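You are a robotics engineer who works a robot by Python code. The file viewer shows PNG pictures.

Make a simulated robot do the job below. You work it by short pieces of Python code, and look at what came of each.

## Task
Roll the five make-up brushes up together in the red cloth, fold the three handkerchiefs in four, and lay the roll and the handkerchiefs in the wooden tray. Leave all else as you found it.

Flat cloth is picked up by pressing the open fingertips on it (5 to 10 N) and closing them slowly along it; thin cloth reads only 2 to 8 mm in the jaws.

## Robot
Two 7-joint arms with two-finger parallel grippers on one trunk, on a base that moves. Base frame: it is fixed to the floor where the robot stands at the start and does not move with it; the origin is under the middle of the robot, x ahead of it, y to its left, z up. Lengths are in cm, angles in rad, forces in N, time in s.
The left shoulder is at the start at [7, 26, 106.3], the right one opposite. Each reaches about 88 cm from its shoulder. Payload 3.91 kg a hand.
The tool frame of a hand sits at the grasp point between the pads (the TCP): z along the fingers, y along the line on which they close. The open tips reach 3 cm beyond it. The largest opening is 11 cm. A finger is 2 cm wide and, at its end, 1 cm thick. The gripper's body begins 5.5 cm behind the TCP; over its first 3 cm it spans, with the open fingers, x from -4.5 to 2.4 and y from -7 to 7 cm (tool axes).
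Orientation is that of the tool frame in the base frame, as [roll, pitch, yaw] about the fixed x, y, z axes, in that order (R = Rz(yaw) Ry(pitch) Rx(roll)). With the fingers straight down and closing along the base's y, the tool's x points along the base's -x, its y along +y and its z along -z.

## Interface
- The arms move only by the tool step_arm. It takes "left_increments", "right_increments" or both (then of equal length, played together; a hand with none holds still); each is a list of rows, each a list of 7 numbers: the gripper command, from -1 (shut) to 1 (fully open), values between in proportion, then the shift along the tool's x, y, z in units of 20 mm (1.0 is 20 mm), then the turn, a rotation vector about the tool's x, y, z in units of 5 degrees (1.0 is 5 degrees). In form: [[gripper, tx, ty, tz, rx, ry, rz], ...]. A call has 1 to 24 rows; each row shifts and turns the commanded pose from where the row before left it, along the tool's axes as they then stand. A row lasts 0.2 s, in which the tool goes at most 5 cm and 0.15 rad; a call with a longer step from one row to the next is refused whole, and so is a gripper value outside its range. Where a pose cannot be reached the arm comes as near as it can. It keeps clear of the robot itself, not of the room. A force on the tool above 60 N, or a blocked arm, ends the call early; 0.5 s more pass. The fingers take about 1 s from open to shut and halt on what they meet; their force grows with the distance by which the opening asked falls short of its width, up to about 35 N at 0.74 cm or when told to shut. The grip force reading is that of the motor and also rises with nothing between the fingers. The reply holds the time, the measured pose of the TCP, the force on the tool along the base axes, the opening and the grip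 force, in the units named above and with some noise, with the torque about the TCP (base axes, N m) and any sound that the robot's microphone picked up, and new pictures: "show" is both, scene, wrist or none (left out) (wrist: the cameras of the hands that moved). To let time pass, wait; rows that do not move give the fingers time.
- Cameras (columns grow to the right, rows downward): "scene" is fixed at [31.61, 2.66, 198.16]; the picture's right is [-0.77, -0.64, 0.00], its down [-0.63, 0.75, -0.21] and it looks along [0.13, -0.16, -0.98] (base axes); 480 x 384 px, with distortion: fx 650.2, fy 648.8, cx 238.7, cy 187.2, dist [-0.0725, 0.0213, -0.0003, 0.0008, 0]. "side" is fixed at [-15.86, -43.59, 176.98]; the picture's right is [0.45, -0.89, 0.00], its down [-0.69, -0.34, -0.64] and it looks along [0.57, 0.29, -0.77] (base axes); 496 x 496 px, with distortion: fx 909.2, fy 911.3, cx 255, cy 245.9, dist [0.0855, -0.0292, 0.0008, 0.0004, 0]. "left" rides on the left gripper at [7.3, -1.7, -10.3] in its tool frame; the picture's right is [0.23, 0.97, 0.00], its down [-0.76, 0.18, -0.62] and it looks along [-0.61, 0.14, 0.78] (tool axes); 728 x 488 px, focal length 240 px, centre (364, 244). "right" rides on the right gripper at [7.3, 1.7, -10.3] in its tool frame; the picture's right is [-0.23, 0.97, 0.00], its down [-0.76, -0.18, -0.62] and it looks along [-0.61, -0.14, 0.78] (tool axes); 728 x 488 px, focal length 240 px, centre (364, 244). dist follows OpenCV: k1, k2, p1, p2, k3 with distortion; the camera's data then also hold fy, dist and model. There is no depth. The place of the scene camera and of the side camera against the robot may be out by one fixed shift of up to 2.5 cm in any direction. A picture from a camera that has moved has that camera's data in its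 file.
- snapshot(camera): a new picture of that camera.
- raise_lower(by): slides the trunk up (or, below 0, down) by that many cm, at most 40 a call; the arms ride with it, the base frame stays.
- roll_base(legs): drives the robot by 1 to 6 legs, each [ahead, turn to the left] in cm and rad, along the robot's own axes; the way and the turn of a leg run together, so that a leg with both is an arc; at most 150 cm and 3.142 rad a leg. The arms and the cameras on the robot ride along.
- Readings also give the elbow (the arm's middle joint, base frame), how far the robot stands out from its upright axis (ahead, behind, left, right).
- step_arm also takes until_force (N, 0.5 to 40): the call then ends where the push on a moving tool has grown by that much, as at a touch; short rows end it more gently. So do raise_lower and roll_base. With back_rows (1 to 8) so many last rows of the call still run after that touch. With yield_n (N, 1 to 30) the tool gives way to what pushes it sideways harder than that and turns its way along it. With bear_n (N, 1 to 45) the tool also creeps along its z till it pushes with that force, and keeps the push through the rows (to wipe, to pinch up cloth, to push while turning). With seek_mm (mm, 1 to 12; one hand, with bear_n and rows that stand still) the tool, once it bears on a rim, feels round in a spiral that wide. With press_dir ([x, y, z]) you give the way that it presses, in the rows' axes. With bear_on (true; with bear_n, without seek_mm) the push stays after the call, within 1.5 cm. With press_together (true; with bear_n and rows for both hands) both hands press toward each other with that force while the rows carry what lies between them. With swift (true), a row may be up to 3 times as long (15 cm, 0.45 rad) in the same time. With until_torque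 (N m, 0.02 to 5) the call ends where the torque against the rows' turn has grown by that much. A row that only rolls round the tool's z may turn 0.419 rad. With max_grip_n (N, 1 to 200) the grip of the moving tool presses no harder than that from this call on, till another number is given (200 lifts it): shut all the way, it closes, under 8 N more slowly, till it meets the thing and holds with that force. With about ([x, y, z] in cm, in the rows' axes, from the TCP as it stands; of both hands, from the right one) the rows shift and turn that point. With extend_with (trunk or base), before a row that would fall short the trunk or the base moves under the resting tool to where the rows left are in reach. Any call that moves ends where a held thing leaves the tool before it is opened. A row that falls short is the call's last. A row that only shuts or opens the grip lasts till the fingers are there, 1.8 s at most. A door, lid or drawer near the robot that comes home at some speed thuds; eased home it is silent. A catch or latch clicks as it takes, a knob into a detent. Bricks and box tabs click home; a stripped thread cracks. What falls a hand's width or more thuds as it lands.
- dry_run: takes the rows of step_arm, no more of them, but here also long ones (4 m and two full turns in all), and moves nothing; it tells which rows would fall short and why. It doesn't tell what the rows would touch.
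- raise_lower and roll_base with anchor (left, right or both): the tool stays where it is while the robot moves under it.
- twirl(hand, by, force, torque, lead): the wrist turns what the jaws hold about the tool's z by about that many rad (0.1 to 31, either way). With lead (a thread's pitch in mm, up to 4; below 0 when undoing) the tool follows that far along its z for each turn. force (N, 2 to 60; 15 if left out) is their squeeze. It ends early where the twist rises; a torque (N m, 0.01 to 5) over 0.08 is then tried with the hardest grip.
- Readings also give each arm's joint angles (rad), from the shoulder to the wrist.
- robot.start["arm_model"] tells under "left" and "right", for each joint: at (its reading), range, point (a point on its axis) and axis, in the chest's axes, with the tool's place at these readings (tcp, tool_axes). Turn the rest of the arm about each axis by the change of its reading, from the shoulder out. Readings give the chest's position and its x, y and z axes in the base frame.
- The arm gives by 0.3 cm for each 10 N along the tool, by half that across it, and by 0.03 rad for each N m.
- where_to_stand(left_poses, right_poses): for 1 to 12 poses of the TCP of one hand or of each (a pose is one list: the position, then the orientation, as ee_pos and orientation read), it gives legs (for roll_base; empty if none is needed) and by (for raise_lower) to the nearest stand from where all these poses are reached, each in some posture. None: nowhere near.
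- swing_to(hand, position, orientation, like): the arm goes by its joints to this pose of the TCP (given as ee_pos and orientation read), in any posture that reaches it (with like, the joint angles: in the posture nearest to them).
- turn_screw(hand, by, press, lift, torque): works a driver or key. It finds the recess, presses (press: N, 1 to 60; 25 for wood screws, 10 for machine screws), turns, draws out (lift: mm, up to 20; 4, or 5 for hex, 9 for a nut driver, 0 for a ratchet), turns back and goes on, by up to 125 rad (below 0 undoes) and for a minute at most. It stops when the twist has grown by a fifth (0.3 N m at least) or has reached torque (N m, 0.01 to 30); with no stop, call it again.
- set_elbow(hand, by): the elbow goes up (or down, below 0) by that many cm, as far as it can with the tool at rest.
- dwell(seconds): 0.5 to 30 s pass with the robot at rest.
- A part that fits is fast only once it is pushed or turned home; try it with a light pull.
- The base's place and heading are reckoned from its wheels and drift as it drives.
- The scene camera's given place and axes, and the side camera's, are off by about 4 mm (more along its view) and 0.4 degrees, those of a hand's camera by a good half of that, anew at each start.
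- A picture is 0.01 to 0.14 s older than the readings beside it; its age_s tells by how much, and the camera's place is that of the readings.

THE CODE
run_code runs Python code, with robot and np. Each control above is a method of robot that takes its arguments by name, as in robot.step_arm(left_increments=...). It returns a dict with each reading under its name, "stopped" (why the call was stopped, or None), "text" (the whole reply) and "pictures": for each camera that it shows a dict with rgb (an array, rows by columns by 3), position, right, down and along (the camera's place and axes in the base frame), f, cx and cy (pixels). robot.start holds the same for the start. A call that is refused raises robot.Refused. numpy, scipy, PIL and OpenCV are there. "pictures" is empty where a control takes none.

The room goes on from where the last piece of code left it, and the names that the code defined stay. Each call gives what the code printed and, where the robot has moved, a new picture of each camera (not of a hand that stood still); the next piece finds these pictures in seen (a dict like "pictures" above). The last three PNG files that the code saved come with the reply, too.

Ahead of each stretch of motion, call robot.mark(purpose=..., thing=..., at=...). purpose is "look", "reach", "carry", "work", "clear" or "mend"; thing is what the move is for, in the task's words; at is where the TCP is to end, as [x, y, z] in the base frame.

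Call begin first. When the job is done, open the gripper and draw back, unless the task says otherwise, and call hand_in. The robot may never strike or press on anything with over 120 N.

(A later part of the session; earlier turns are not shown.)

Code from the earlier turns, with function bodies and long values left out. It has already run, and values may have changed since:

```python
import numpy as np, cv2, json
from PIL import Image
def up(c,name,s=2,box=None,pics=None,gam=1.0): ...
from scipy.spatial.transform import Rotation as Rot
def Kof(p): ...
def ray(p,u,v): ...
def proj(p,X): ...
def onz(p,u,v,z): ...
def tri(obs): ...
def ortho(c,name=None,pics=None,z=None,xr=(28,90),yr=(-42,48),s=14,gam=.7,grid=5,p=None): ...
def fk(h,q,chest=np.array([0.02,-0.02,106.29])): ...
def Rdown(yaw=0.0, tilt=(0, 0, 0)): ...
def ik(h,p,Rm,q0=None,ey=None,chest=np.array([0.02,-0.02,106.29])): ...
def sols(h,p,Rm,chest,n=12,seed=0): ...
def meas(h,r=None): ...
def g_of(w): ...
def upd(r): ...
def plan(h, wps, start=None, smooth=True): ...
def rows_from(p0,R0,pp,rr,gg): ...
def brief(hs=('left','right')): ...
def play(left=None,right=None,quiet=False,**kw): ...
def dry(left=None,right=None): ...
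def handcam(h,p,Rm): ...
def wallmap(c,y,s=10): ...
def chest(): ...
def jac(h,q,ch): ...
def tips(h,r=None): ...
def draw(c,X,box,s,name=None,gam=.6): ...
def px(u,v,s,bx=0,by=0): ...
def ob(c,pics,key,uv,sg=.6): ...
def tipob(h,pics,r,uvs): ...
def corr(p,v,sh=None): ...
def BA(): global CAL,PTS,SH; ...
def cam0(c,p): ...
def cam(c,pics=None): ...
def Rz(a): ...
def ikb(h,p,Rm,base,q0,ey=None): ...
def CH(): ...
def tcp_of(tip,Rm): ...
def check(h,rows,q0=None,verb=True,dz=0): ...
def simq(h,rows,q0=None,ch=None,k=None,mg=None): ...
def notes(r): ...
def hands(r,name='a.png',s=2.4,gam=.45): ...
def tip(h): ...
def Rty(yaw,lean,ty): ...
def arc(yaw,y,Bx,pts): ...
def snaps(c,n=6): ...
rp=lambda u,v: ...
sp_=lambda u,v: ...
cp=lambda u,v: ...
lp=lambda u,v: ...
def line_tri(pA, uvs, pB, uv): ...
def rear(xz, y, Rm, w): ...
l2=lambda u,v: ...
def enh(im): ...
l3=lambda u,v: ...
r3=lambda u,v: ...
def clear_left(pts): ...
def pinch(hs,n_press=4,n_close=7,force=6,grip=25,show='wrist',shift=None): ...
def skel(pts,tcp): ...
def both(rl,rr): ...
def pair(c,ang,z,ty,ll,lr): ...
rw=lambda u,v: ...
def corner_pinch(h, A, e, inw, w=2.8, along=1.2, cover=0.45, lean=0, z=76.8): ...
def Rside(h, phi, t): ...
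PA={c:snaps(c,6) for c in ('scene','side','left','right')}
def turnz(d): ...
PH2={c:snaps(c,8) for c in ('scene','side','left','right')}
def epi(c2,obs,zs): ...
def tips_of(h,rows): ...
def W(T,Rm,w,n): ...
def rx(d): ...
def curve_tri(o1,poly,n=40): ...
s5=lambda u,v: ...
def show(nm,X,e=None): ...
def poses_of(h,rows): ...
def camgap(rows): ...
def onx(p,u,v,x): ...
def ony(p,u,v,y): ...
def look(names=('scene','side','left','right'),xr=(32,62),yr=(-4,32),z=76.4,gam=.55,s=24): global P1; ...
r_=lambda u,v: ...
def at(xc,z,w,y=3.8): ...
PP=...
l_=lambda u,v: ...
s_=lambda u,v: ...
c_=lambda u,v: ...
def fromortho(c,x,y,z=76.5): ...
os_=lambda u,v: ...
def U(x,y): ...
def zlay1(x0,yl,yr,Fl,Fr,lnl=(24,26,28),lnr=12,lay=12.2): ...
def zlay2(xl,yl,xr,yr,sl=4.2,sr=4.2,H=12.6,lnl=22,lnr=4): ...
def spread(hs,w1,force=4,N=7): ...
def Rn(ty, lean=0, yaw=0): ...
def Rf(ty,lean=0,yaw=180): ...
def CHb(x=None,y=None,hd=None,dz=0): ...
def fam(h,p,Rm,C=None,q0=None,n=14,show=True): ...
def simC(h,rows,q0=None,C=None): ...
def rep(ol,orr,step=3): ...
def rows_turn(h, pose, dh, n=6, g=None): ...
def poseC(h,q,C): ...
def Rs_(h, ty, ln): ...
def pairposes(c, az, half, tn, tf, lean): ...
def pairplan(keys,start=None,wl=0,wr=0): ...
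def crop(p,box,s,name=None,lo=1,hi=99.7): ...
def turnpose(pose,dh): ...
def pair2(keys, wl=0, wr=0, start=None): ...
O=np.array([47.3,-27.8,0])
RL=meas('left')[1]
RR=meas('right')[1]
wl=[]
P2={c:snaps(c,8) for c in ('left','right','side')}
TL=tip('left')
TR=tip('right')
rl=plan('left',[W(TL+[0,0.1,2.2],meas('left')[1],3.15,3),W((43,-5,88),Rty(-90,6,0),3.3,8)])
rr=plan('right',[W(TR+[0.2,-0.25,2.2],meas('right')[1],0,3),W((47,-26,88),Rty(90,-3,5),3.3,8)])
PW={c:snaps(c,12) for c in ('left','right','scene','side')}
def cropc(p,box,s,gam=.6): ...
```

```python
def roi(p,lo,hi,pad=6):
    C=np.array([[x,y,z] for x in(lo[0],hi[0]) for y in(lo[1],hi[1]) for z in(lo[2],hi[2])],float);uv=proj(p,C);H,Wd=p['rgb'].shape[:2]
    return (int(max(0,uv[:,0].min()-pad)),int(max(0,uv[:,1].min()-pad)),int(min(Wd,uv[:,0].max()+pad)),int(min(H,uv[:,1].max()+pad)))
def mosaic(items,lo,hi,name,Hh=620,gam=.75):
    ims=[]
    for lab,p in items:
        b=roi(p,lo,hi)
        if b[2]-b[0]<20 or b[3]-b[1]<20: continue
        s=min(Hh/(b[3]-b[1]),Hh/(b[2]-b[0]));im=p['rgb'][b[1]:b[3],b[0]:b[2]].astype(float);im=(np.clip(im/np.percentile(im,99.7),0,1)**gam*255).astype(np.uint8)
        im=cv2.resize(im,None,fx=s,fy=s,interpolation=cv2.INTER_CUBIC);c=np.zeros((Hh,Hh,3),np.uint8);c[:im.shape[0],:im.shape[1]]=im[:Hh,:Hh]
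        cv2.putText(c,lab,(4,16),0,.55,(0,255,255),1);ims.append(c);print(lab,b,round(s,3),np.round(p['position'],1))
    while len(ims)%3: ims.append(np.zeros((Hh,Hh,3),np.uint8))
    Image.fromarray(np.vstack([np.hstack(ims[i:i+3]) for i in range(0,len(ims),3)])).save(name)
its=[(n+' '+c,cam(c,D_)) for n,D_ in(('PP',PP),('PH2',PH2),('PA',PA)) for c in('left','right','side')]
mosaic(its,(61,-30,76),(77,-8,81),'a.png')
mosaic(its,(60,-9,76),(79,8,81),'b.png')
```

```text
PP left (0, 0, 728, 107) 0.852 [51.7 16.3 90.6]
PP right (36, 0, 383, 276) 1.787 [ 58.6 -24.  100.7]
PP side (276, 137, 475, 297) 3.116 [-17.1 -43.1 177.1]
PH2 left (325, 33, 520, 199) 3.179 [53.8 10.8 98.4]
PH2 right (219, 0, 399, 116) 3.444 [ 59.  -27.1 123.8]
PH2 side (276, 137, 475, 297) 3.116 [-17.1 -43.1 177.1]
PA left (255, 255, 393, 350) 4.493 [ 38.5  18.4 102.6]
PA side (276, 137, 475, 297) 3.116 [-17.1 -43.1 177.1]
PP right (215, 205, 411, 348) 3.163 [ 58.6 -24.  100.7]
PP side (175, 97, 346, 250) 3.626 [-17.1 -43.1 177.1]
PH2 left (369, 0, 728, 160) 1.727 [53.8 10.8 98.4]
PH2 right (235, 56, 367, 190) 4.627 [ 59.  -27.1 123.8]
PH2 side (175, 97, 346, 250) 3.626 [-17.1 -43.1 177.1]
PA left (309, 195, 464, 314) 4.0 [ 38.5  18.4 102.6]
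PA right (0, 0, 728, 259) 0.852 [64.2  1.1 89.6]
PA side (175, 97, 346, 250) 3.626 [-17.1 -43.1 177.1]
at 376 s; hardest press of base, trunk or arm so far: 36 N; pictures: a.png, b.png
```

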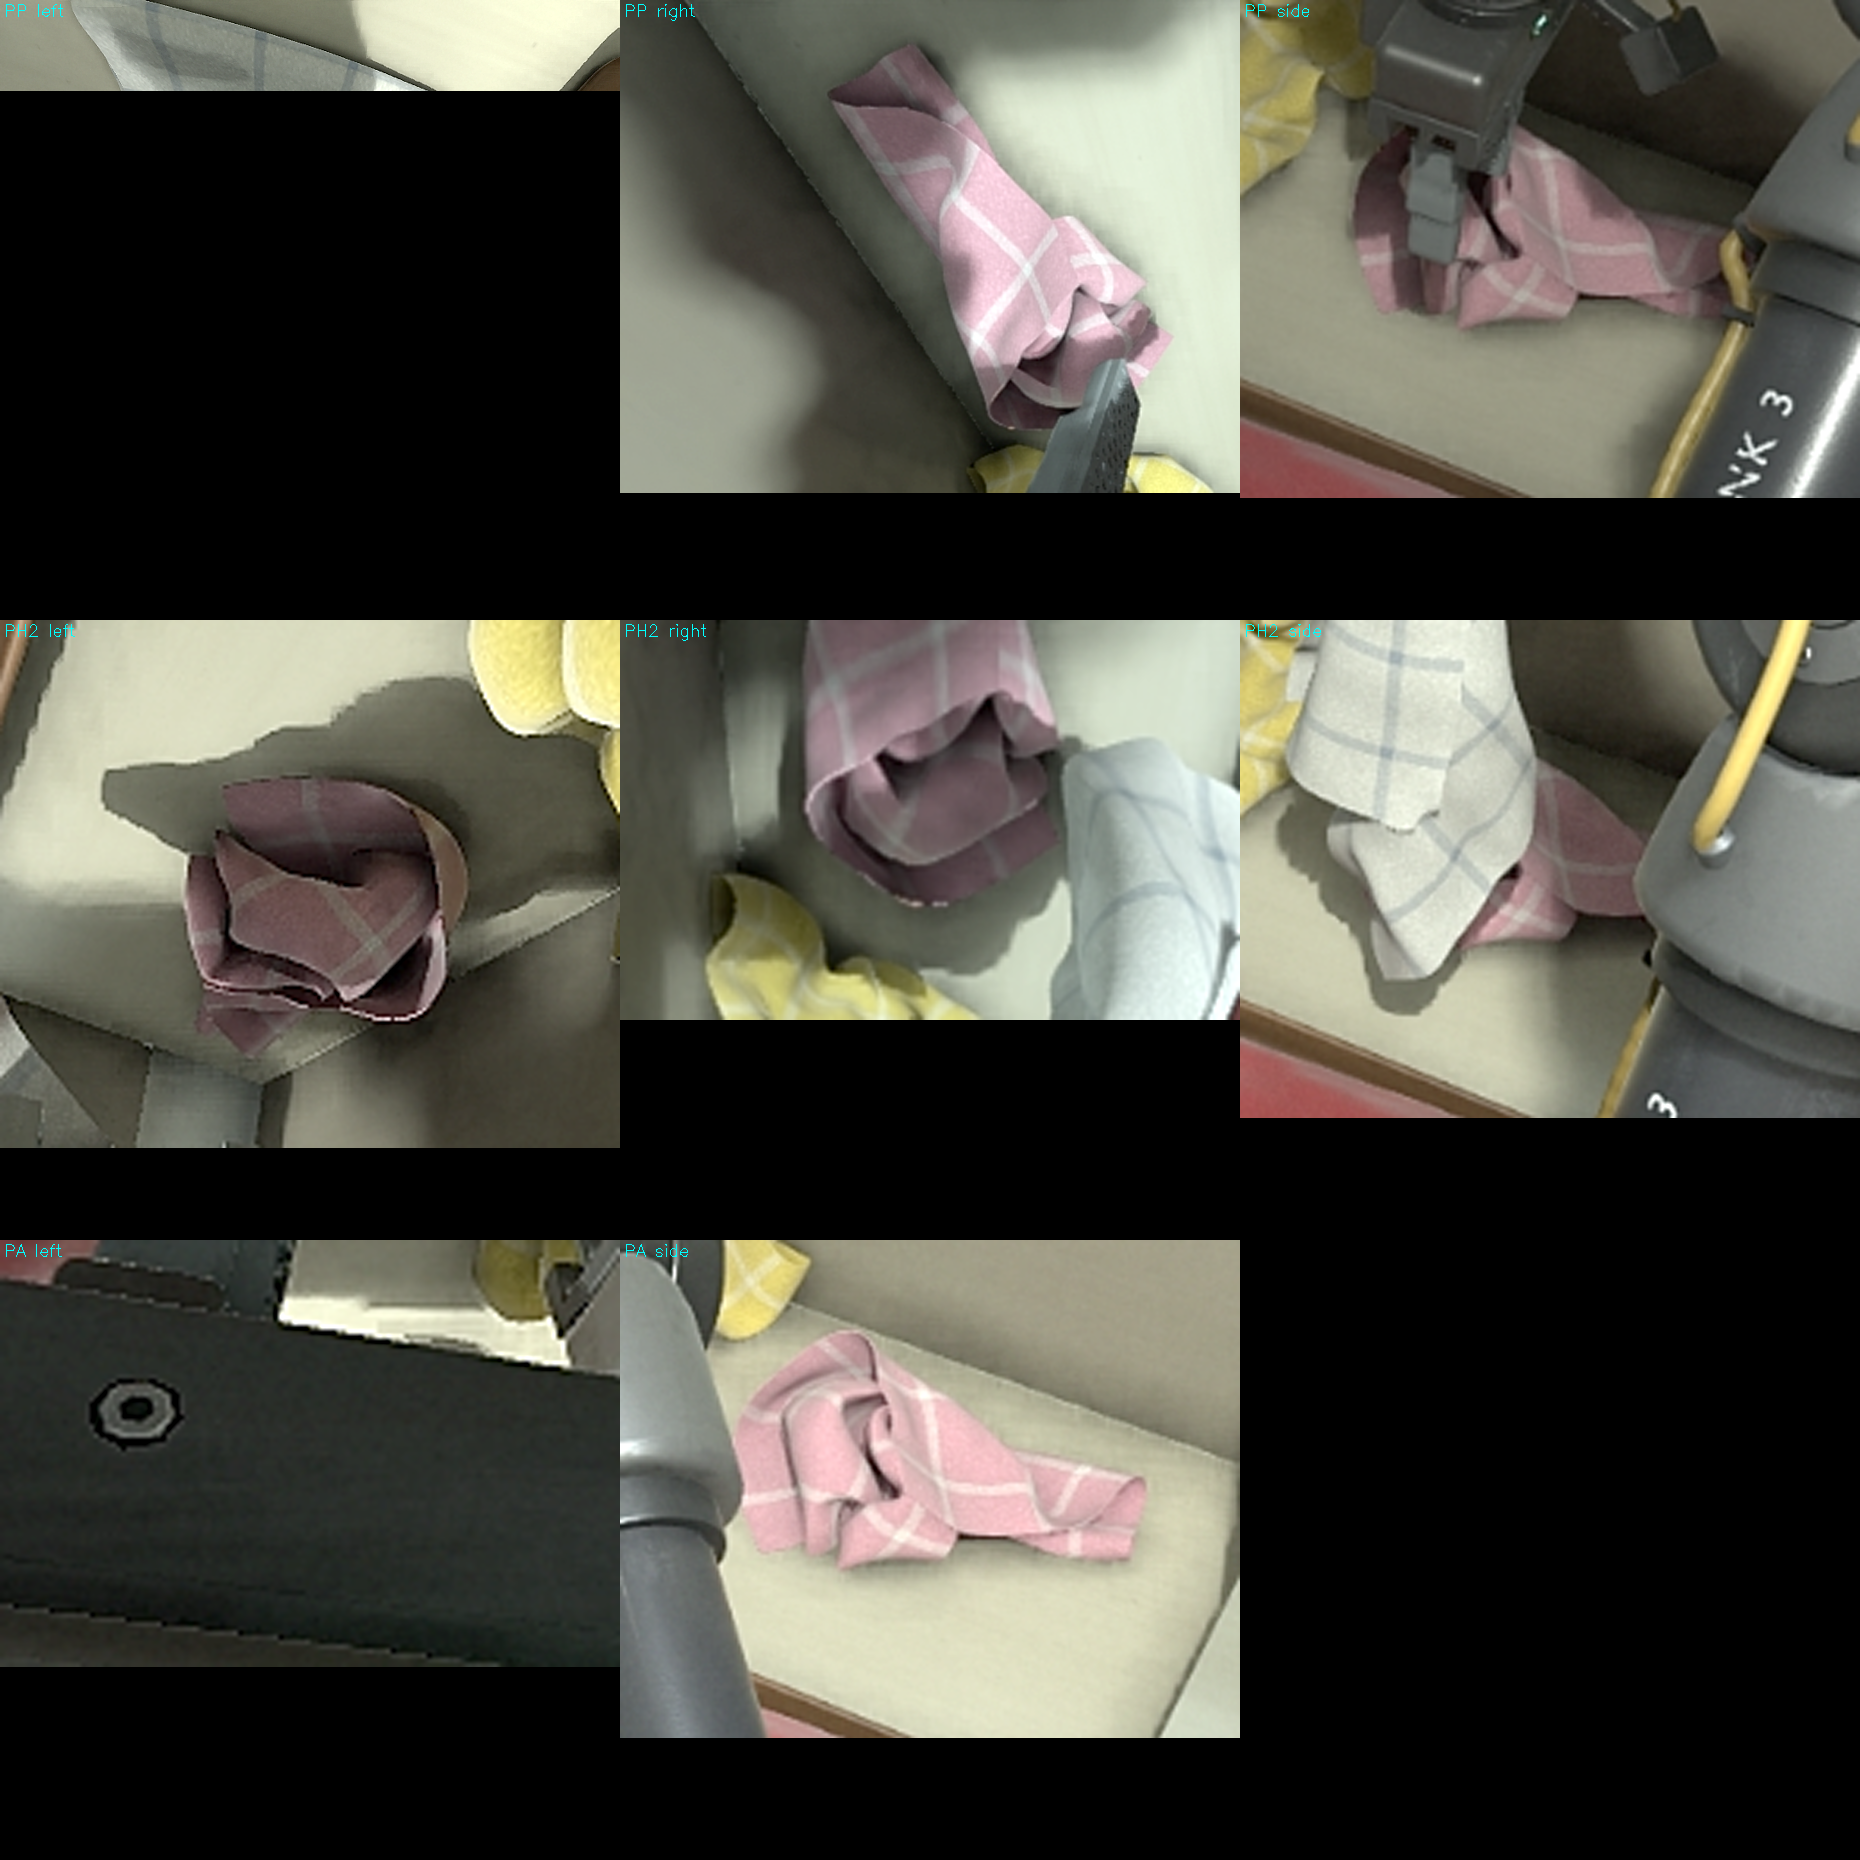

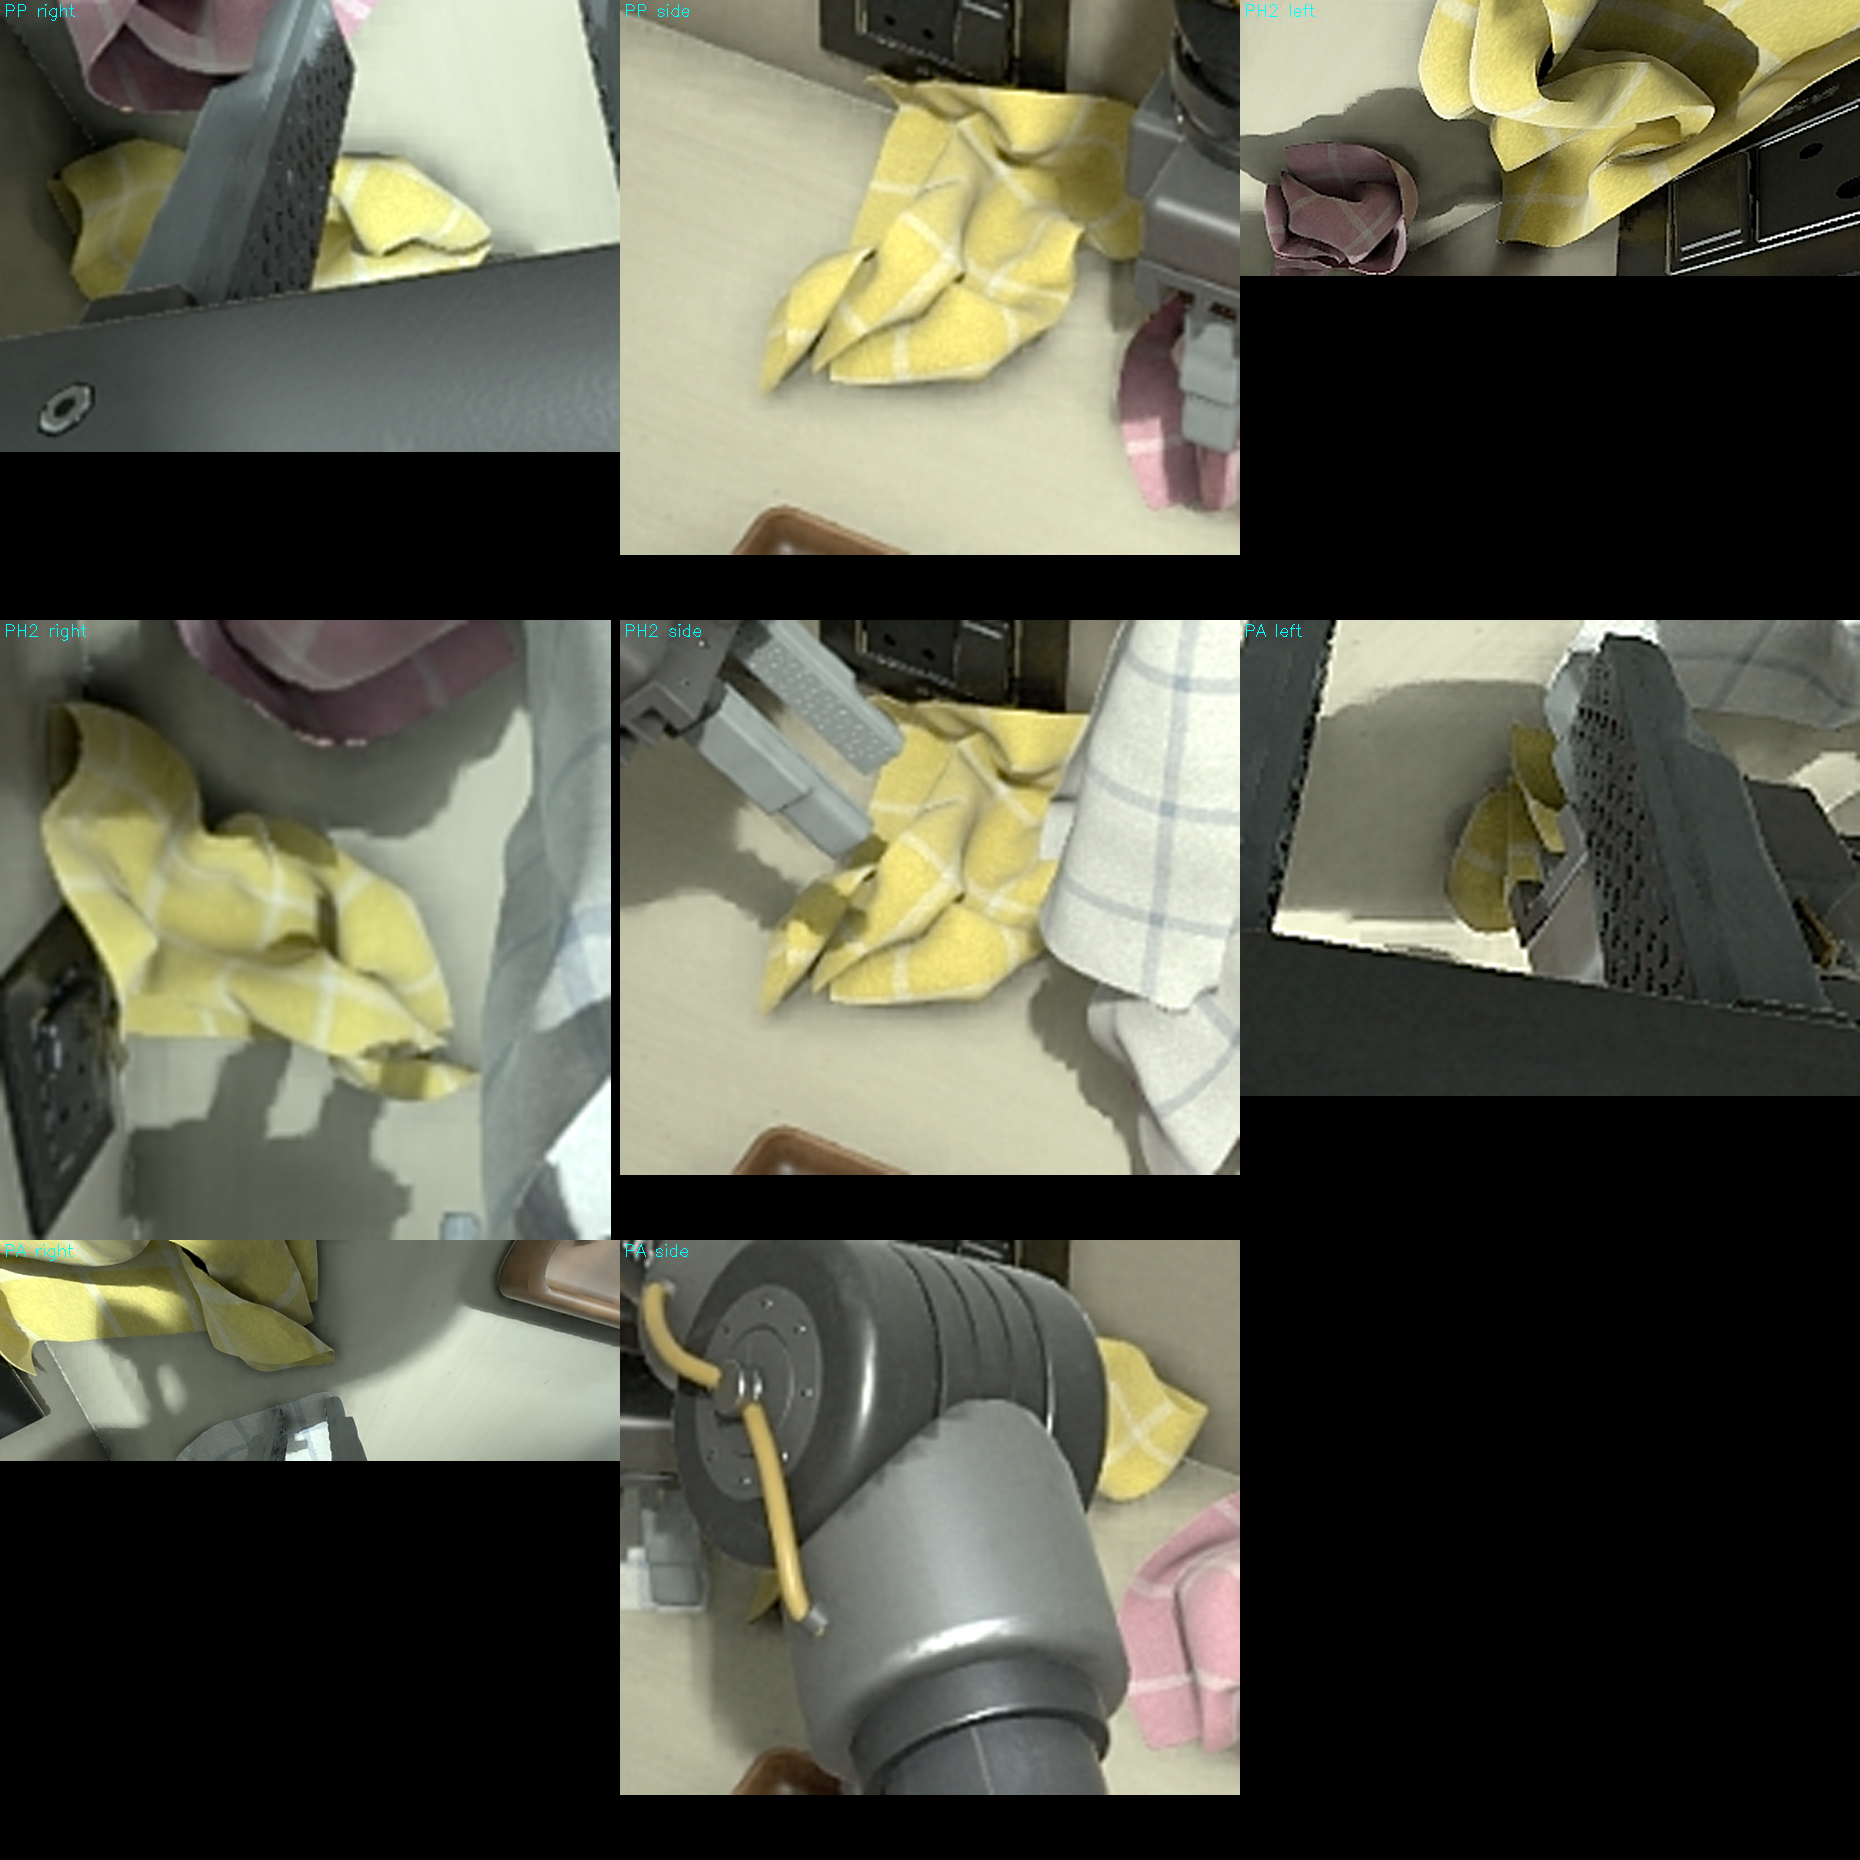

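```python
L_=cam('left',PW);R_c=cam('right',PW);S_=cam('scene',PW);SD=cam('side',PA);SP=cam('side',PP);RP=cam('right',PP);LH=cam('left',PH2)
fl=lambda u,v:(L_,470+u/5,80+v/5);fr=lambda u,v:(R_c,70+u/7,180+v/7);fs=lambda u,v:(S_,20+u/7,45+v/7)
fsd=lambda u,v:(SD,276+(u-620)/3.116,137+(v-1240)/3.116);frp=lambda u,v:(RP,36+(u-620)/1.787,v/1.787);flh=lambda u,v:(LH,325+u/3.179,33+(v-620)/3.179)
fsy=lambda u,v:(SP,175+(u-620)/3.626,97+v/3.626)
print('P1',tri([fl(140,875),fr(1350,715),fsd(757,1551),frp(1172,336),flh(222,786)]))
print('P4',tri([fl(96,987),fr(1222,597),fsd(841,1569),frp(1145,285)]))
print('mid tip',tri([fl(131,938),fsd(830,1552),flh(217,831)]))
print('P2',tri([fr(835,470),frp(1052,217)]))
print('P3',tri([fr(385,97),fsd(1131,1558),frp(910,43)]))
print('Y1',tri([fl(528,150),fs(645,1198),fsy(765,392)]))
print('Y4',tri([fl(578,252),fsy(813,372)]))
print('Y5',tri([fl(540,297),fsy(832,378)]))
print('Y1 ridge top',tri([fl(932,420),fs(492,950),fsy(872,248)]))
print('Y1 left edge',tri([fl(835,115),fs(470,1135)]))
```

```text
P1 (array([ 63.44, -12.86,  76.06]), [0.01, 0.09, 0.01, 0.09, 0.03])
P4 (array([ 64.03, -16.54,  76.34]), [0.08, 0.19, 0.33, 0.09])
mid tip (array([ 65.  , -15.62,  75.39]), [0.34, 0.4, 0.34])
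P2 (array([ 67.11, -21.29,  78.02]), [0.22, 0.22])
P3 (array([ 70.36, -28.41,  76.54]), [0.18, 0.22, 0.06])
Y1 (array([61.97,  3.91, 76.03]), [0.16, 0.1, 0.23])
Y4 (array([64.54,  2.79, 75.47]), [0.04, 0.04])
Y5 (array([64.51,  1.9 , 75.44]), [0.05, 0.05])
Y1 ridge top (array([68.23,  1.61, 80.33]), [0.21, 0.16, 0.35])
Y1 left edge (array([66.51,  5.74, 76.72]), [0.01, 0.01])
at 376 s; hardest press of base, trunk or arm so far: 36 N; pictures: none, as the robot has not moved
```

```python
def mk(h,p,Rm):
    c0=cam(h,PW);p0,R0=meas(h);d=dict(c0);M=Rm@R0.T
    d['position']=p+M@(np.array(c0['position'])-p0)
    for k in('right','down','along'): d[k]=M@np.array(c0[k])
    return d
lb=mk('left',np.array([38.21,15.05,79.77]),Rn(4,0,-4));la=mk('left',np.array([38.26,14.97,79.1]),Rn(4.2,0,-4))
rb=mk('right',np.array([51.83,14.84,80.04]),Rf(6,0,177));ra=mk('right',np.array([51.6,14.83,79.09]),Rf(6,0,177))
print('near right corner',onz(lb,137,161,76.25),onz(la,162.5,163.5,76.25))
print('near left corner',onz(lb,529,228,76.25),onz(la,508,237,76.25))
print('near stripes (bottom layer) before',onz(lb,220+160/3,90+272/3,76.25),onz(lb,220+403/3,90+315/3,76.25),onz(lb,220+620/3,90+352/3,76.25),onz(lb,220+822/3,90+398/3,76.25))
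print('near stripes after',onz(la,130+170/2,90+166/2,76.25),onz(la,130+355/2,90+205/2,76.25),onz(la,130+680/2,90+280/2,76.25))
print('far right corner',onz(rb,599,160,76.5),onz(ra,586,170,76.5))
print('far left corner',onz(rb,190,242,76.5),onz(ra,205,235,76.5))
```

```text
near right corner [38.04  1.8  76.25] [37.63  3.66 76.25]
near left corner [38.8  26.97 76.25] [39.4  25.31 76.25]
near stripes (bottom layer) before [38.02  9.46 76.25] [38.2  14.46 76.25] [38.33 19.29 76.25] [38.77 24.31 76.25]
near stripes after [37.74  6.38 76.25] [38.14 11.56 76.25] [39.25 22.44 76.25]
far right corner [50.03  1.18 76.5 ] [50.09  2.49 76.5 ]
far left corner [51.71 27.41 76.5 ] [52.31 24.9  76.5 ]
at 376 s; hardest press of base, trunk or arm so far: 36 N; pictures: none, as the robot has not moved
```

```python
for hd in (None,-0.03,-0.15):
    C=CHb(hd=hd);print('heading',hd)
    for lab,h,T,Rm in(('L P1','left',(64.1,-12.4,76.2),Rdown(-57)),('R P4','right',(64.5,-16.5,76.2),Rdown(90)),('R P1','right',(64.1,-12.4,76.2),Rdown(123)),('L Y1','left',(62.6,4.1,76.2),Rdown(-68))):
        o=fam(h,tcp_of(T,Rm),Rm,C=C,show=False)
        if o:
            b=max(o,key=lambda x:x[2]);print(' ',lab,len(o),np.round(b[0],2),np.round(b[1][3]),round(b[2],2))
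        else: print(' ',lab,'none')
```

```text
heading None
  L P1 none
  R P4 1 [ 2.    0.   -2.31  1.23 -1.    0.64  1.33] [ 46. -32. 113.] 0.26
  R P1 1 [ 2.   -0.1  -2.34  1.16 -0.95  0.7   0.82] [ 45. -28. 112.] 0.23
  L Y1 1 [ 2.    0.04 -2.29  1.26 -1.02  0.61  1.54] [ 42.  17. 113.] 0.28
heading -0.03
  L P1 2 [ 2.   -0.23 -2.43  1.06 -0.86  0.81  2.  ] [ 43.   2. 112.] 0.14
  R P4 2 [ 2.   -0.21 -2.44  1.06 -0.85  0.81  1.35] [ 42. -29. 112.] 0.12
  R P1 2 [ 2.   -0.31 -2.5   0.99 -0.77  0.88  0.87] [ 42. -26. 111.] 0.07
  L Y1 1 [ 2.    0.23 -2.21  1.41 -1.11  0.49  1.57] [ 44.  19. 113.] 0.36
heading -0.15
  L P1 1 [ 2.   -0.01 -2.29  1.23 -1.    0.63  2.  ] [ 47.   5. 113.] 0.27
  R P4 none
  R P1 none
  L Y1 1 [ 2.    0.44 -2.14  1.56 -1.2   0.39  1.62] [ 47.  22. 112.] 0.27
at 376 s; hardest press of base, trunk or arm so far: 36 N; pictures: none, as the robot has not moved
```

```python
robot.mark(purpose='reach',thing='pink handkerchief (its flat corner)',at=[64.1,-12.4,79.3])
r=upd(robot.roll_base(legs=[[0,-0.14]]));print(r['stopped'],r['robot x, y, heading']);brief(['left','right'])
P1c=np.array([63.44,-12.86,76.2]);e=U(0.83,0.55);print(e)
TL=P1c+e*0.75;TL[2]=82
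rl=plan('left',[W((56,-11,87),Rty(-75,2,-4),2.6,7),W(TL,Rdown(-57),2.1,7)])
rr=plan('right',[W((55,-26,87),Rty(85,-3,-5),2.1,14)])
print(both(rl,rr));rep(simC('left',rl),simC('right',rr))
```

```text
None [1.62, -11.87, -0.058]
left pos [ 43.56 -11.19  90.74] F [ 0.6  0.1 -0.4] w 3.14 gf 0.1 elb [ 36.    8.7 126.2] q [ 2.42 -0.02 -2.02  1.9  -0.97  0.7   1.82]
right pos [ 44.95 -32.14  90.78] F [ 0.  -0.3 -0.2] w 3.3 gf 0.1 elb [ 33.6 -51.3 122.5] q [ 2.33  0.39 -2.03  2.   -1.21  0.67  1.62]
[0.83 0.55 0.  ]
left: end elbow [ 43.18   2.76 113.95] q [ 2.05 -0.18 -2.28  1.   -1.12  0.81  1.83] err 0.00 elbow ymax/xmax 9.1/43.2 gaps wall/dryer [22.97 14.71]
right: end elbow [ 37.06 -43.21 121.54] q [ 2.26  0.16 -2.08  1.67 -1.16  0.54  1.49] err 0.00 elbow ymax/xmax -43.2/37.1
arm-arm min 12.1 end 12.1
dry: every row is in reach
True
0 [ 2.41 -0.01 -2.02  1.9  -0.97  0.68  1.87] [ 36.   9. 126.] 0.0 | [ 2.32  0.38 -2.03  1.99 -1.2   0.65  1.61] [ 34. -51. 123.] 0.0 18.1
3 [ 2.36 -0.02 -2.1   1.74 -0.99  0.67  1.88] [ 38.   9. 125.] 0.0 | [ 2.31  0.33 -2.04  1.93 -1.19  0.62  1.59] [ 34. -50. 122.] 0.0 17.4
6 [ 2.3  -0.04 -2.18  1.54 -1.    0.68  1.88] [ 39.   8. 122.] 0.0 | [ 2.29  0.27 -2.05  1.84 -1.19  0.6   1.56] [ 35. -47. 122.] 0.0 16.0
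9 [ 2.19 -0.1  -2.25  1.29 -1.03  0.74  1.85] [ 41.   6. 119.] 0.0 | [ 2.27  0.21 -2.07  1.75 -1.18  0.58  1.52] [ 36. -45. 122.] 0.0 14.0
12 [ 2.07 -0.17 -2.29  1.04 -1.09  0.81  1.82] [ 43.   3. 115.] 0.0 | [ 2.26  0.17 -2.08  1.68 -1.16  0.55  1.49] [ 37. -44. 122.] 0.0 12.3
13 [ 2.05 -0.18 -2.28  1.   -1.12  0.81  1.83] [ 43.   3. 114.] 0.0 | [ 2.26  0.16 -2.08  1.67 -1.16  0.54  1.49] [ 37. -43. 122.] 0.0 12.1
at 377 s; hardest press of base, trunk or arm so far: 36 N; pictures: scene, right, left, side
```

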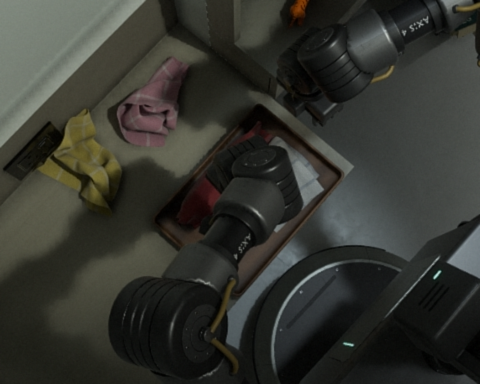

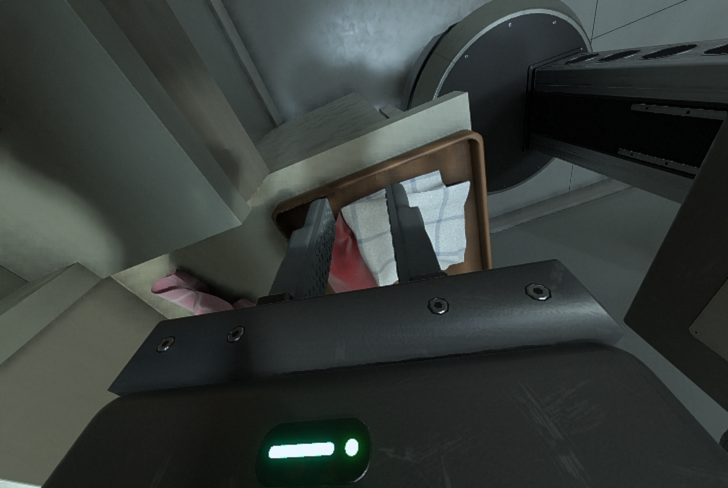

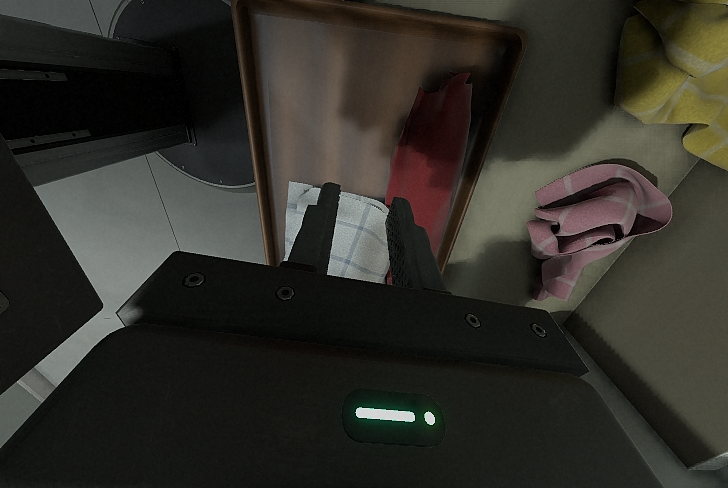

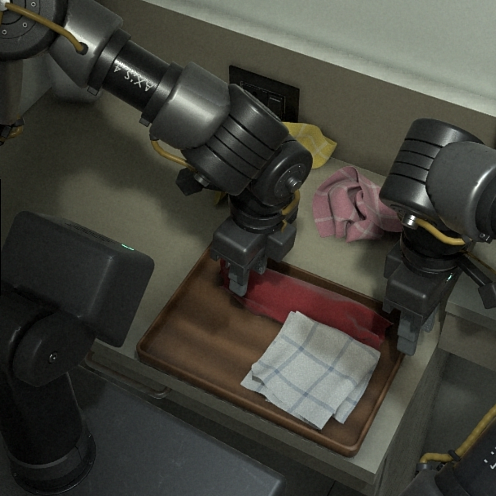

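```python
PQ={c:snaps(c,8) for c in ('left',)}
TL[2]=79.3
rl=plan('left',[W((56,-11.8,86),Rty(-75,1,-3),2.6,6),W(TL+[-0.6,0,2.7],Rdown(-59),2.1,6),W(TL,Rdown(-57),2.1,3)])
if both(rl,None): play(rl,None)
P2={c:snaps(c,10) for c in ('left',)}
Image.fromarray(cropc(cam('left',P2),(280,110,560,300),6,.7)).save('a.png')
Image.fromarray(np.hstack([ortho('left',None,D_,z=76.15,xr=(59,73),yr=(-21,-7),s=60,grid=1,gam=.6) for D_ in(PQ,P2)])).save('c.png');print(tip('left'))
```

```text
left: end elbow [ 44.06   3.18 112.23] q [ 2.   -0.16 -2.25  1.01 -1.13  0.74  1.83] err 0.00 elbow ymax/xmax 9.1/44.1 gaps wall/dryer [22.98 14.73]
arm-arm min 18.4 end 21.5
dry: every row is in reach
left pos [ 64.14 -12.36  82.22] F [ 1.  -0.6 -0.2] w 2.15 gf 0.1 elb [ 44.    3.1 112.4] q [ 2.   -0.17 -2.27  1.02 -1.1   0.76  1.85]
[ 64.13 -12.36  79.22]
at 381 s; hardest press of base, trunk or arm so far: 36 N; pictures: scene, left, side, a.png, c.png
```

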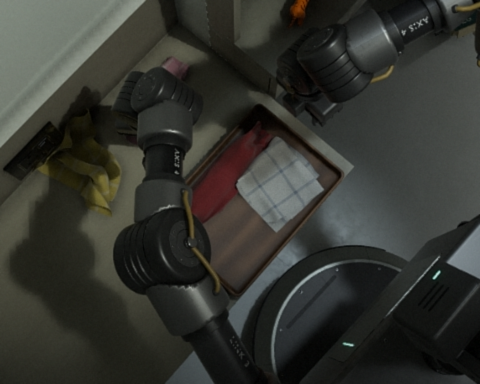

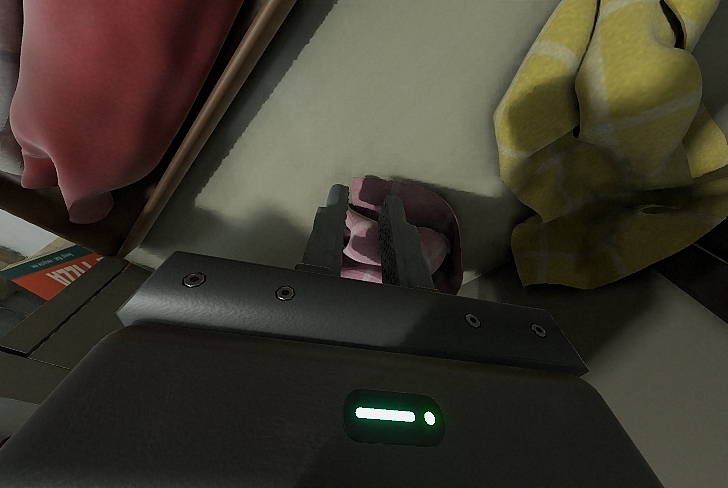

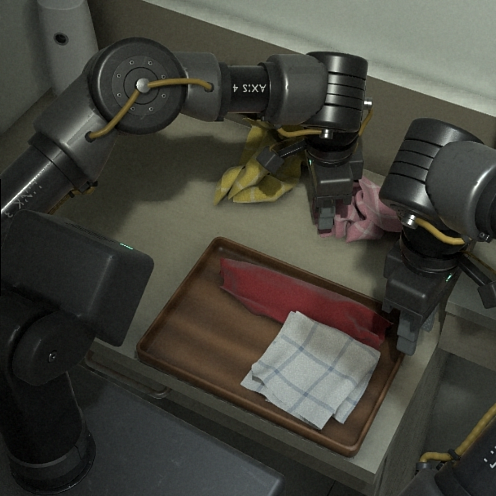

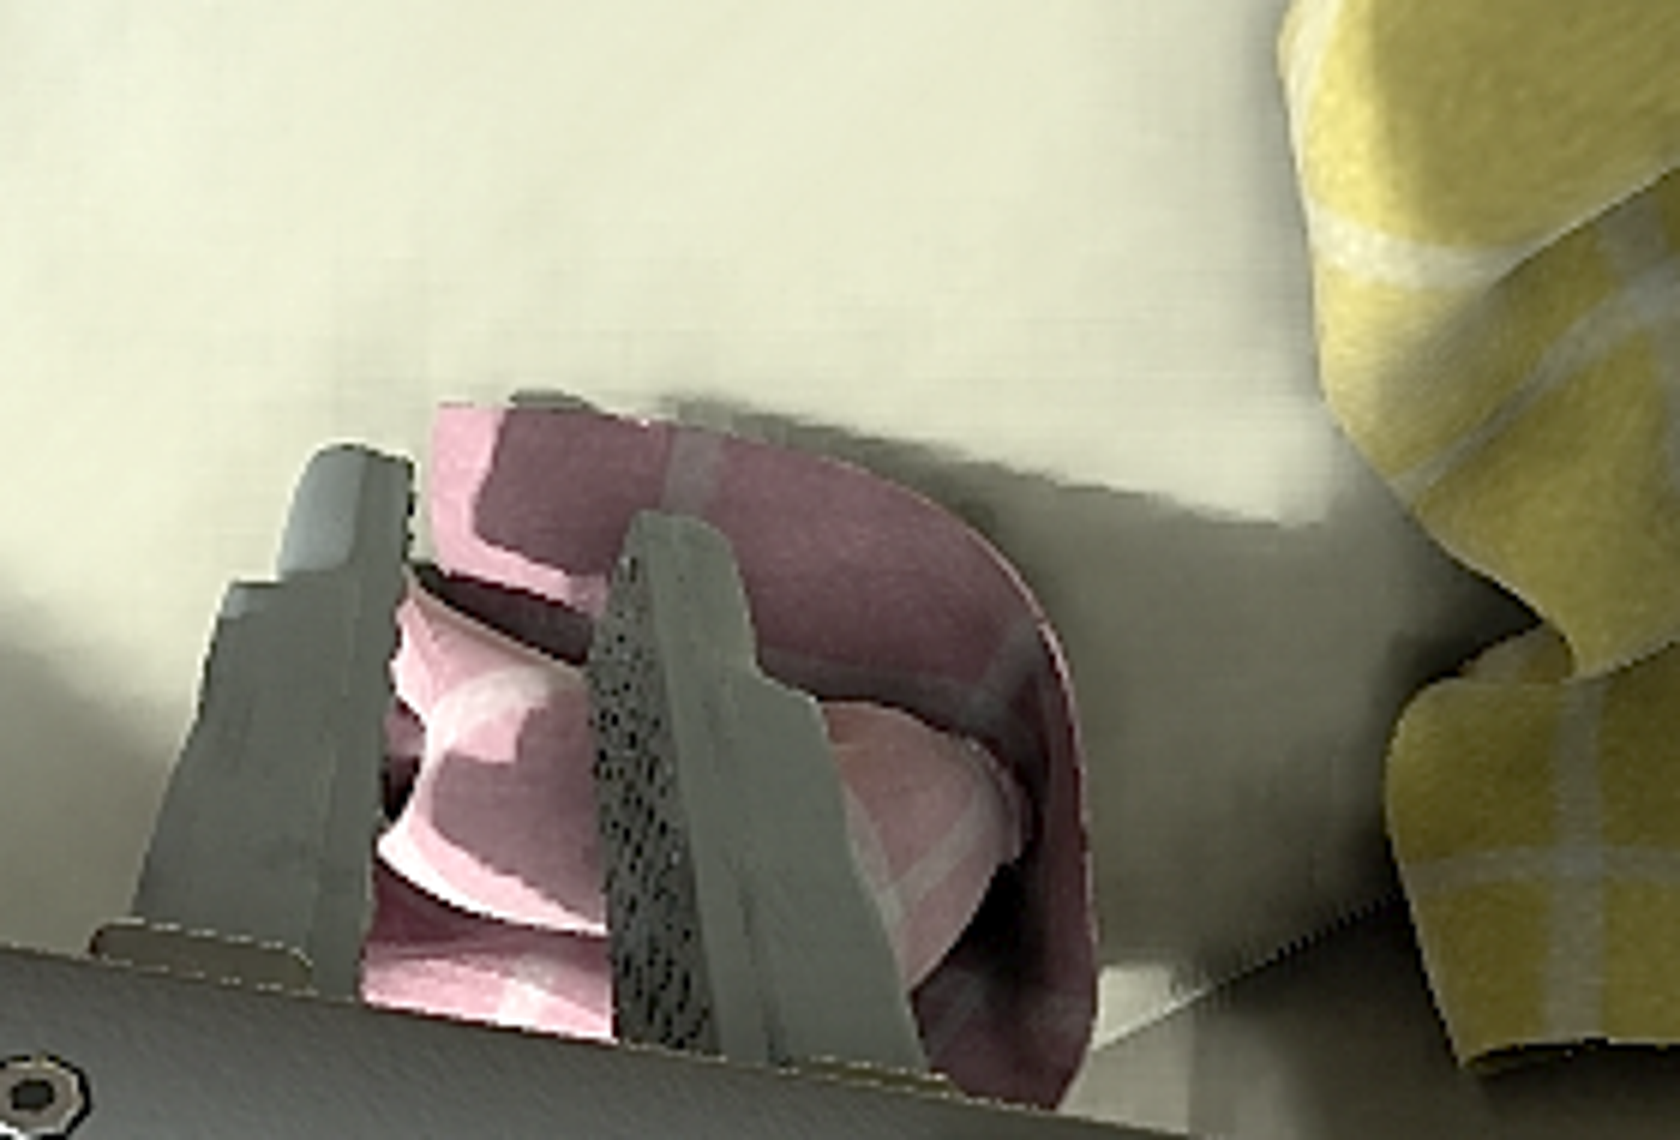

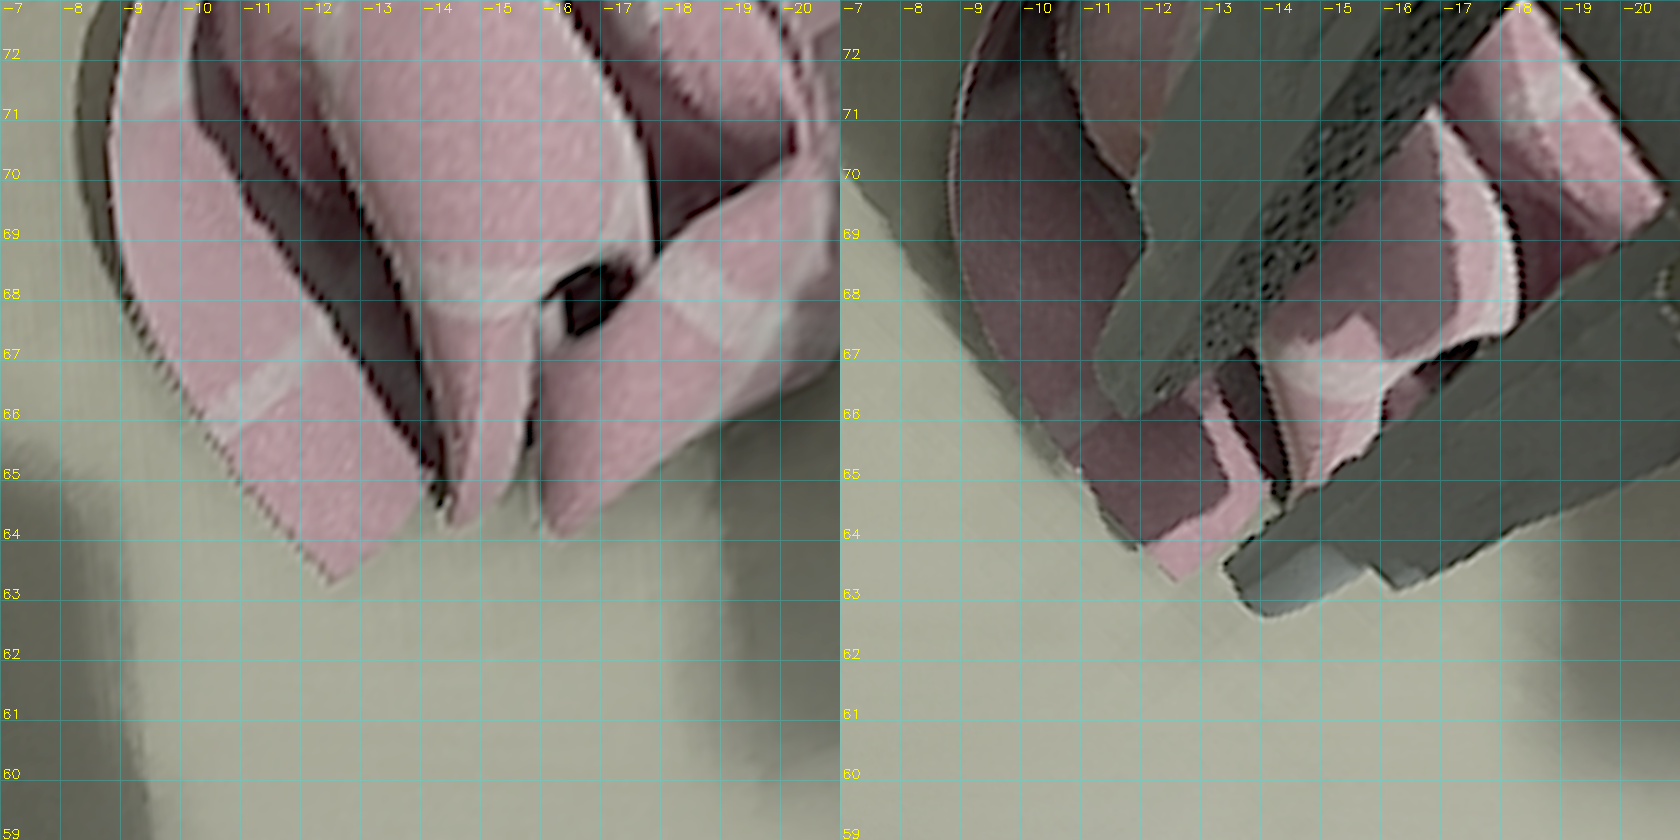

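```python
P1c=np.array([63.33,-12.55,76.6]);e=U(np.cos(np.radians(41)),np.sin(np.radians(41)));inw=np.array([e[1],-e[0],0])
TL=P1c+e*0.72+inw*0.05
rl=plan('left',[W(TL+[0,0,0.8],Rdown(-50),2.15,3),W(TL,Rdown(-49),2.15,2)])
if both(rl,None):
    play(rl,None)
    Pb={c:snaps(c,4) for c in ('left',)}
    r=pinch(['left'],n_press=4,n_close=7,force=7,grip=30)
P2={c:snaps(c,10) for c in ('left',)}
Image.fromarray(np.hstack([cropc(cam('left',D_),(310,150,450,270),6,.7) for D_ in(Pb,P2)])).save('a.png');print(tip('left'))
```

```text
left: end elbow [ 45.06   4.06 110.19] q [ 1.93 -0.14 -2.19  1.02 -1.17  0.65  1.96] err 0.00 elbow ymax/xmax 4.1/45.1 gaps wall/dryer [24.53 19.21]
arm-arm min 21.7 end 22.2
dry: every row is in reach
left pos [ 63.82 -12.09  79.66] F [ 0.9  0.  -0.2] w 2.15 gf 0.0 elb [ 44.9   4.3 110.8] q [ 1.95 -0.13 -2.21  1.05 -1.12  0.66  1.99]
left pos [ 63.86 -12.16  79.12] F [0.2 1.1 5.8] w 0.0 gf 24.9 elb [ 45.1   4.2 110.3] q [ 1.93 -0.14 -2.2   1.05 -1.13  0.64  1.99]
[ 63.88 -12.17  76.12]
at 387 s; hardest press of base, trunk or arm so far: 36 N; pictures: scene, left, side, a.png
```

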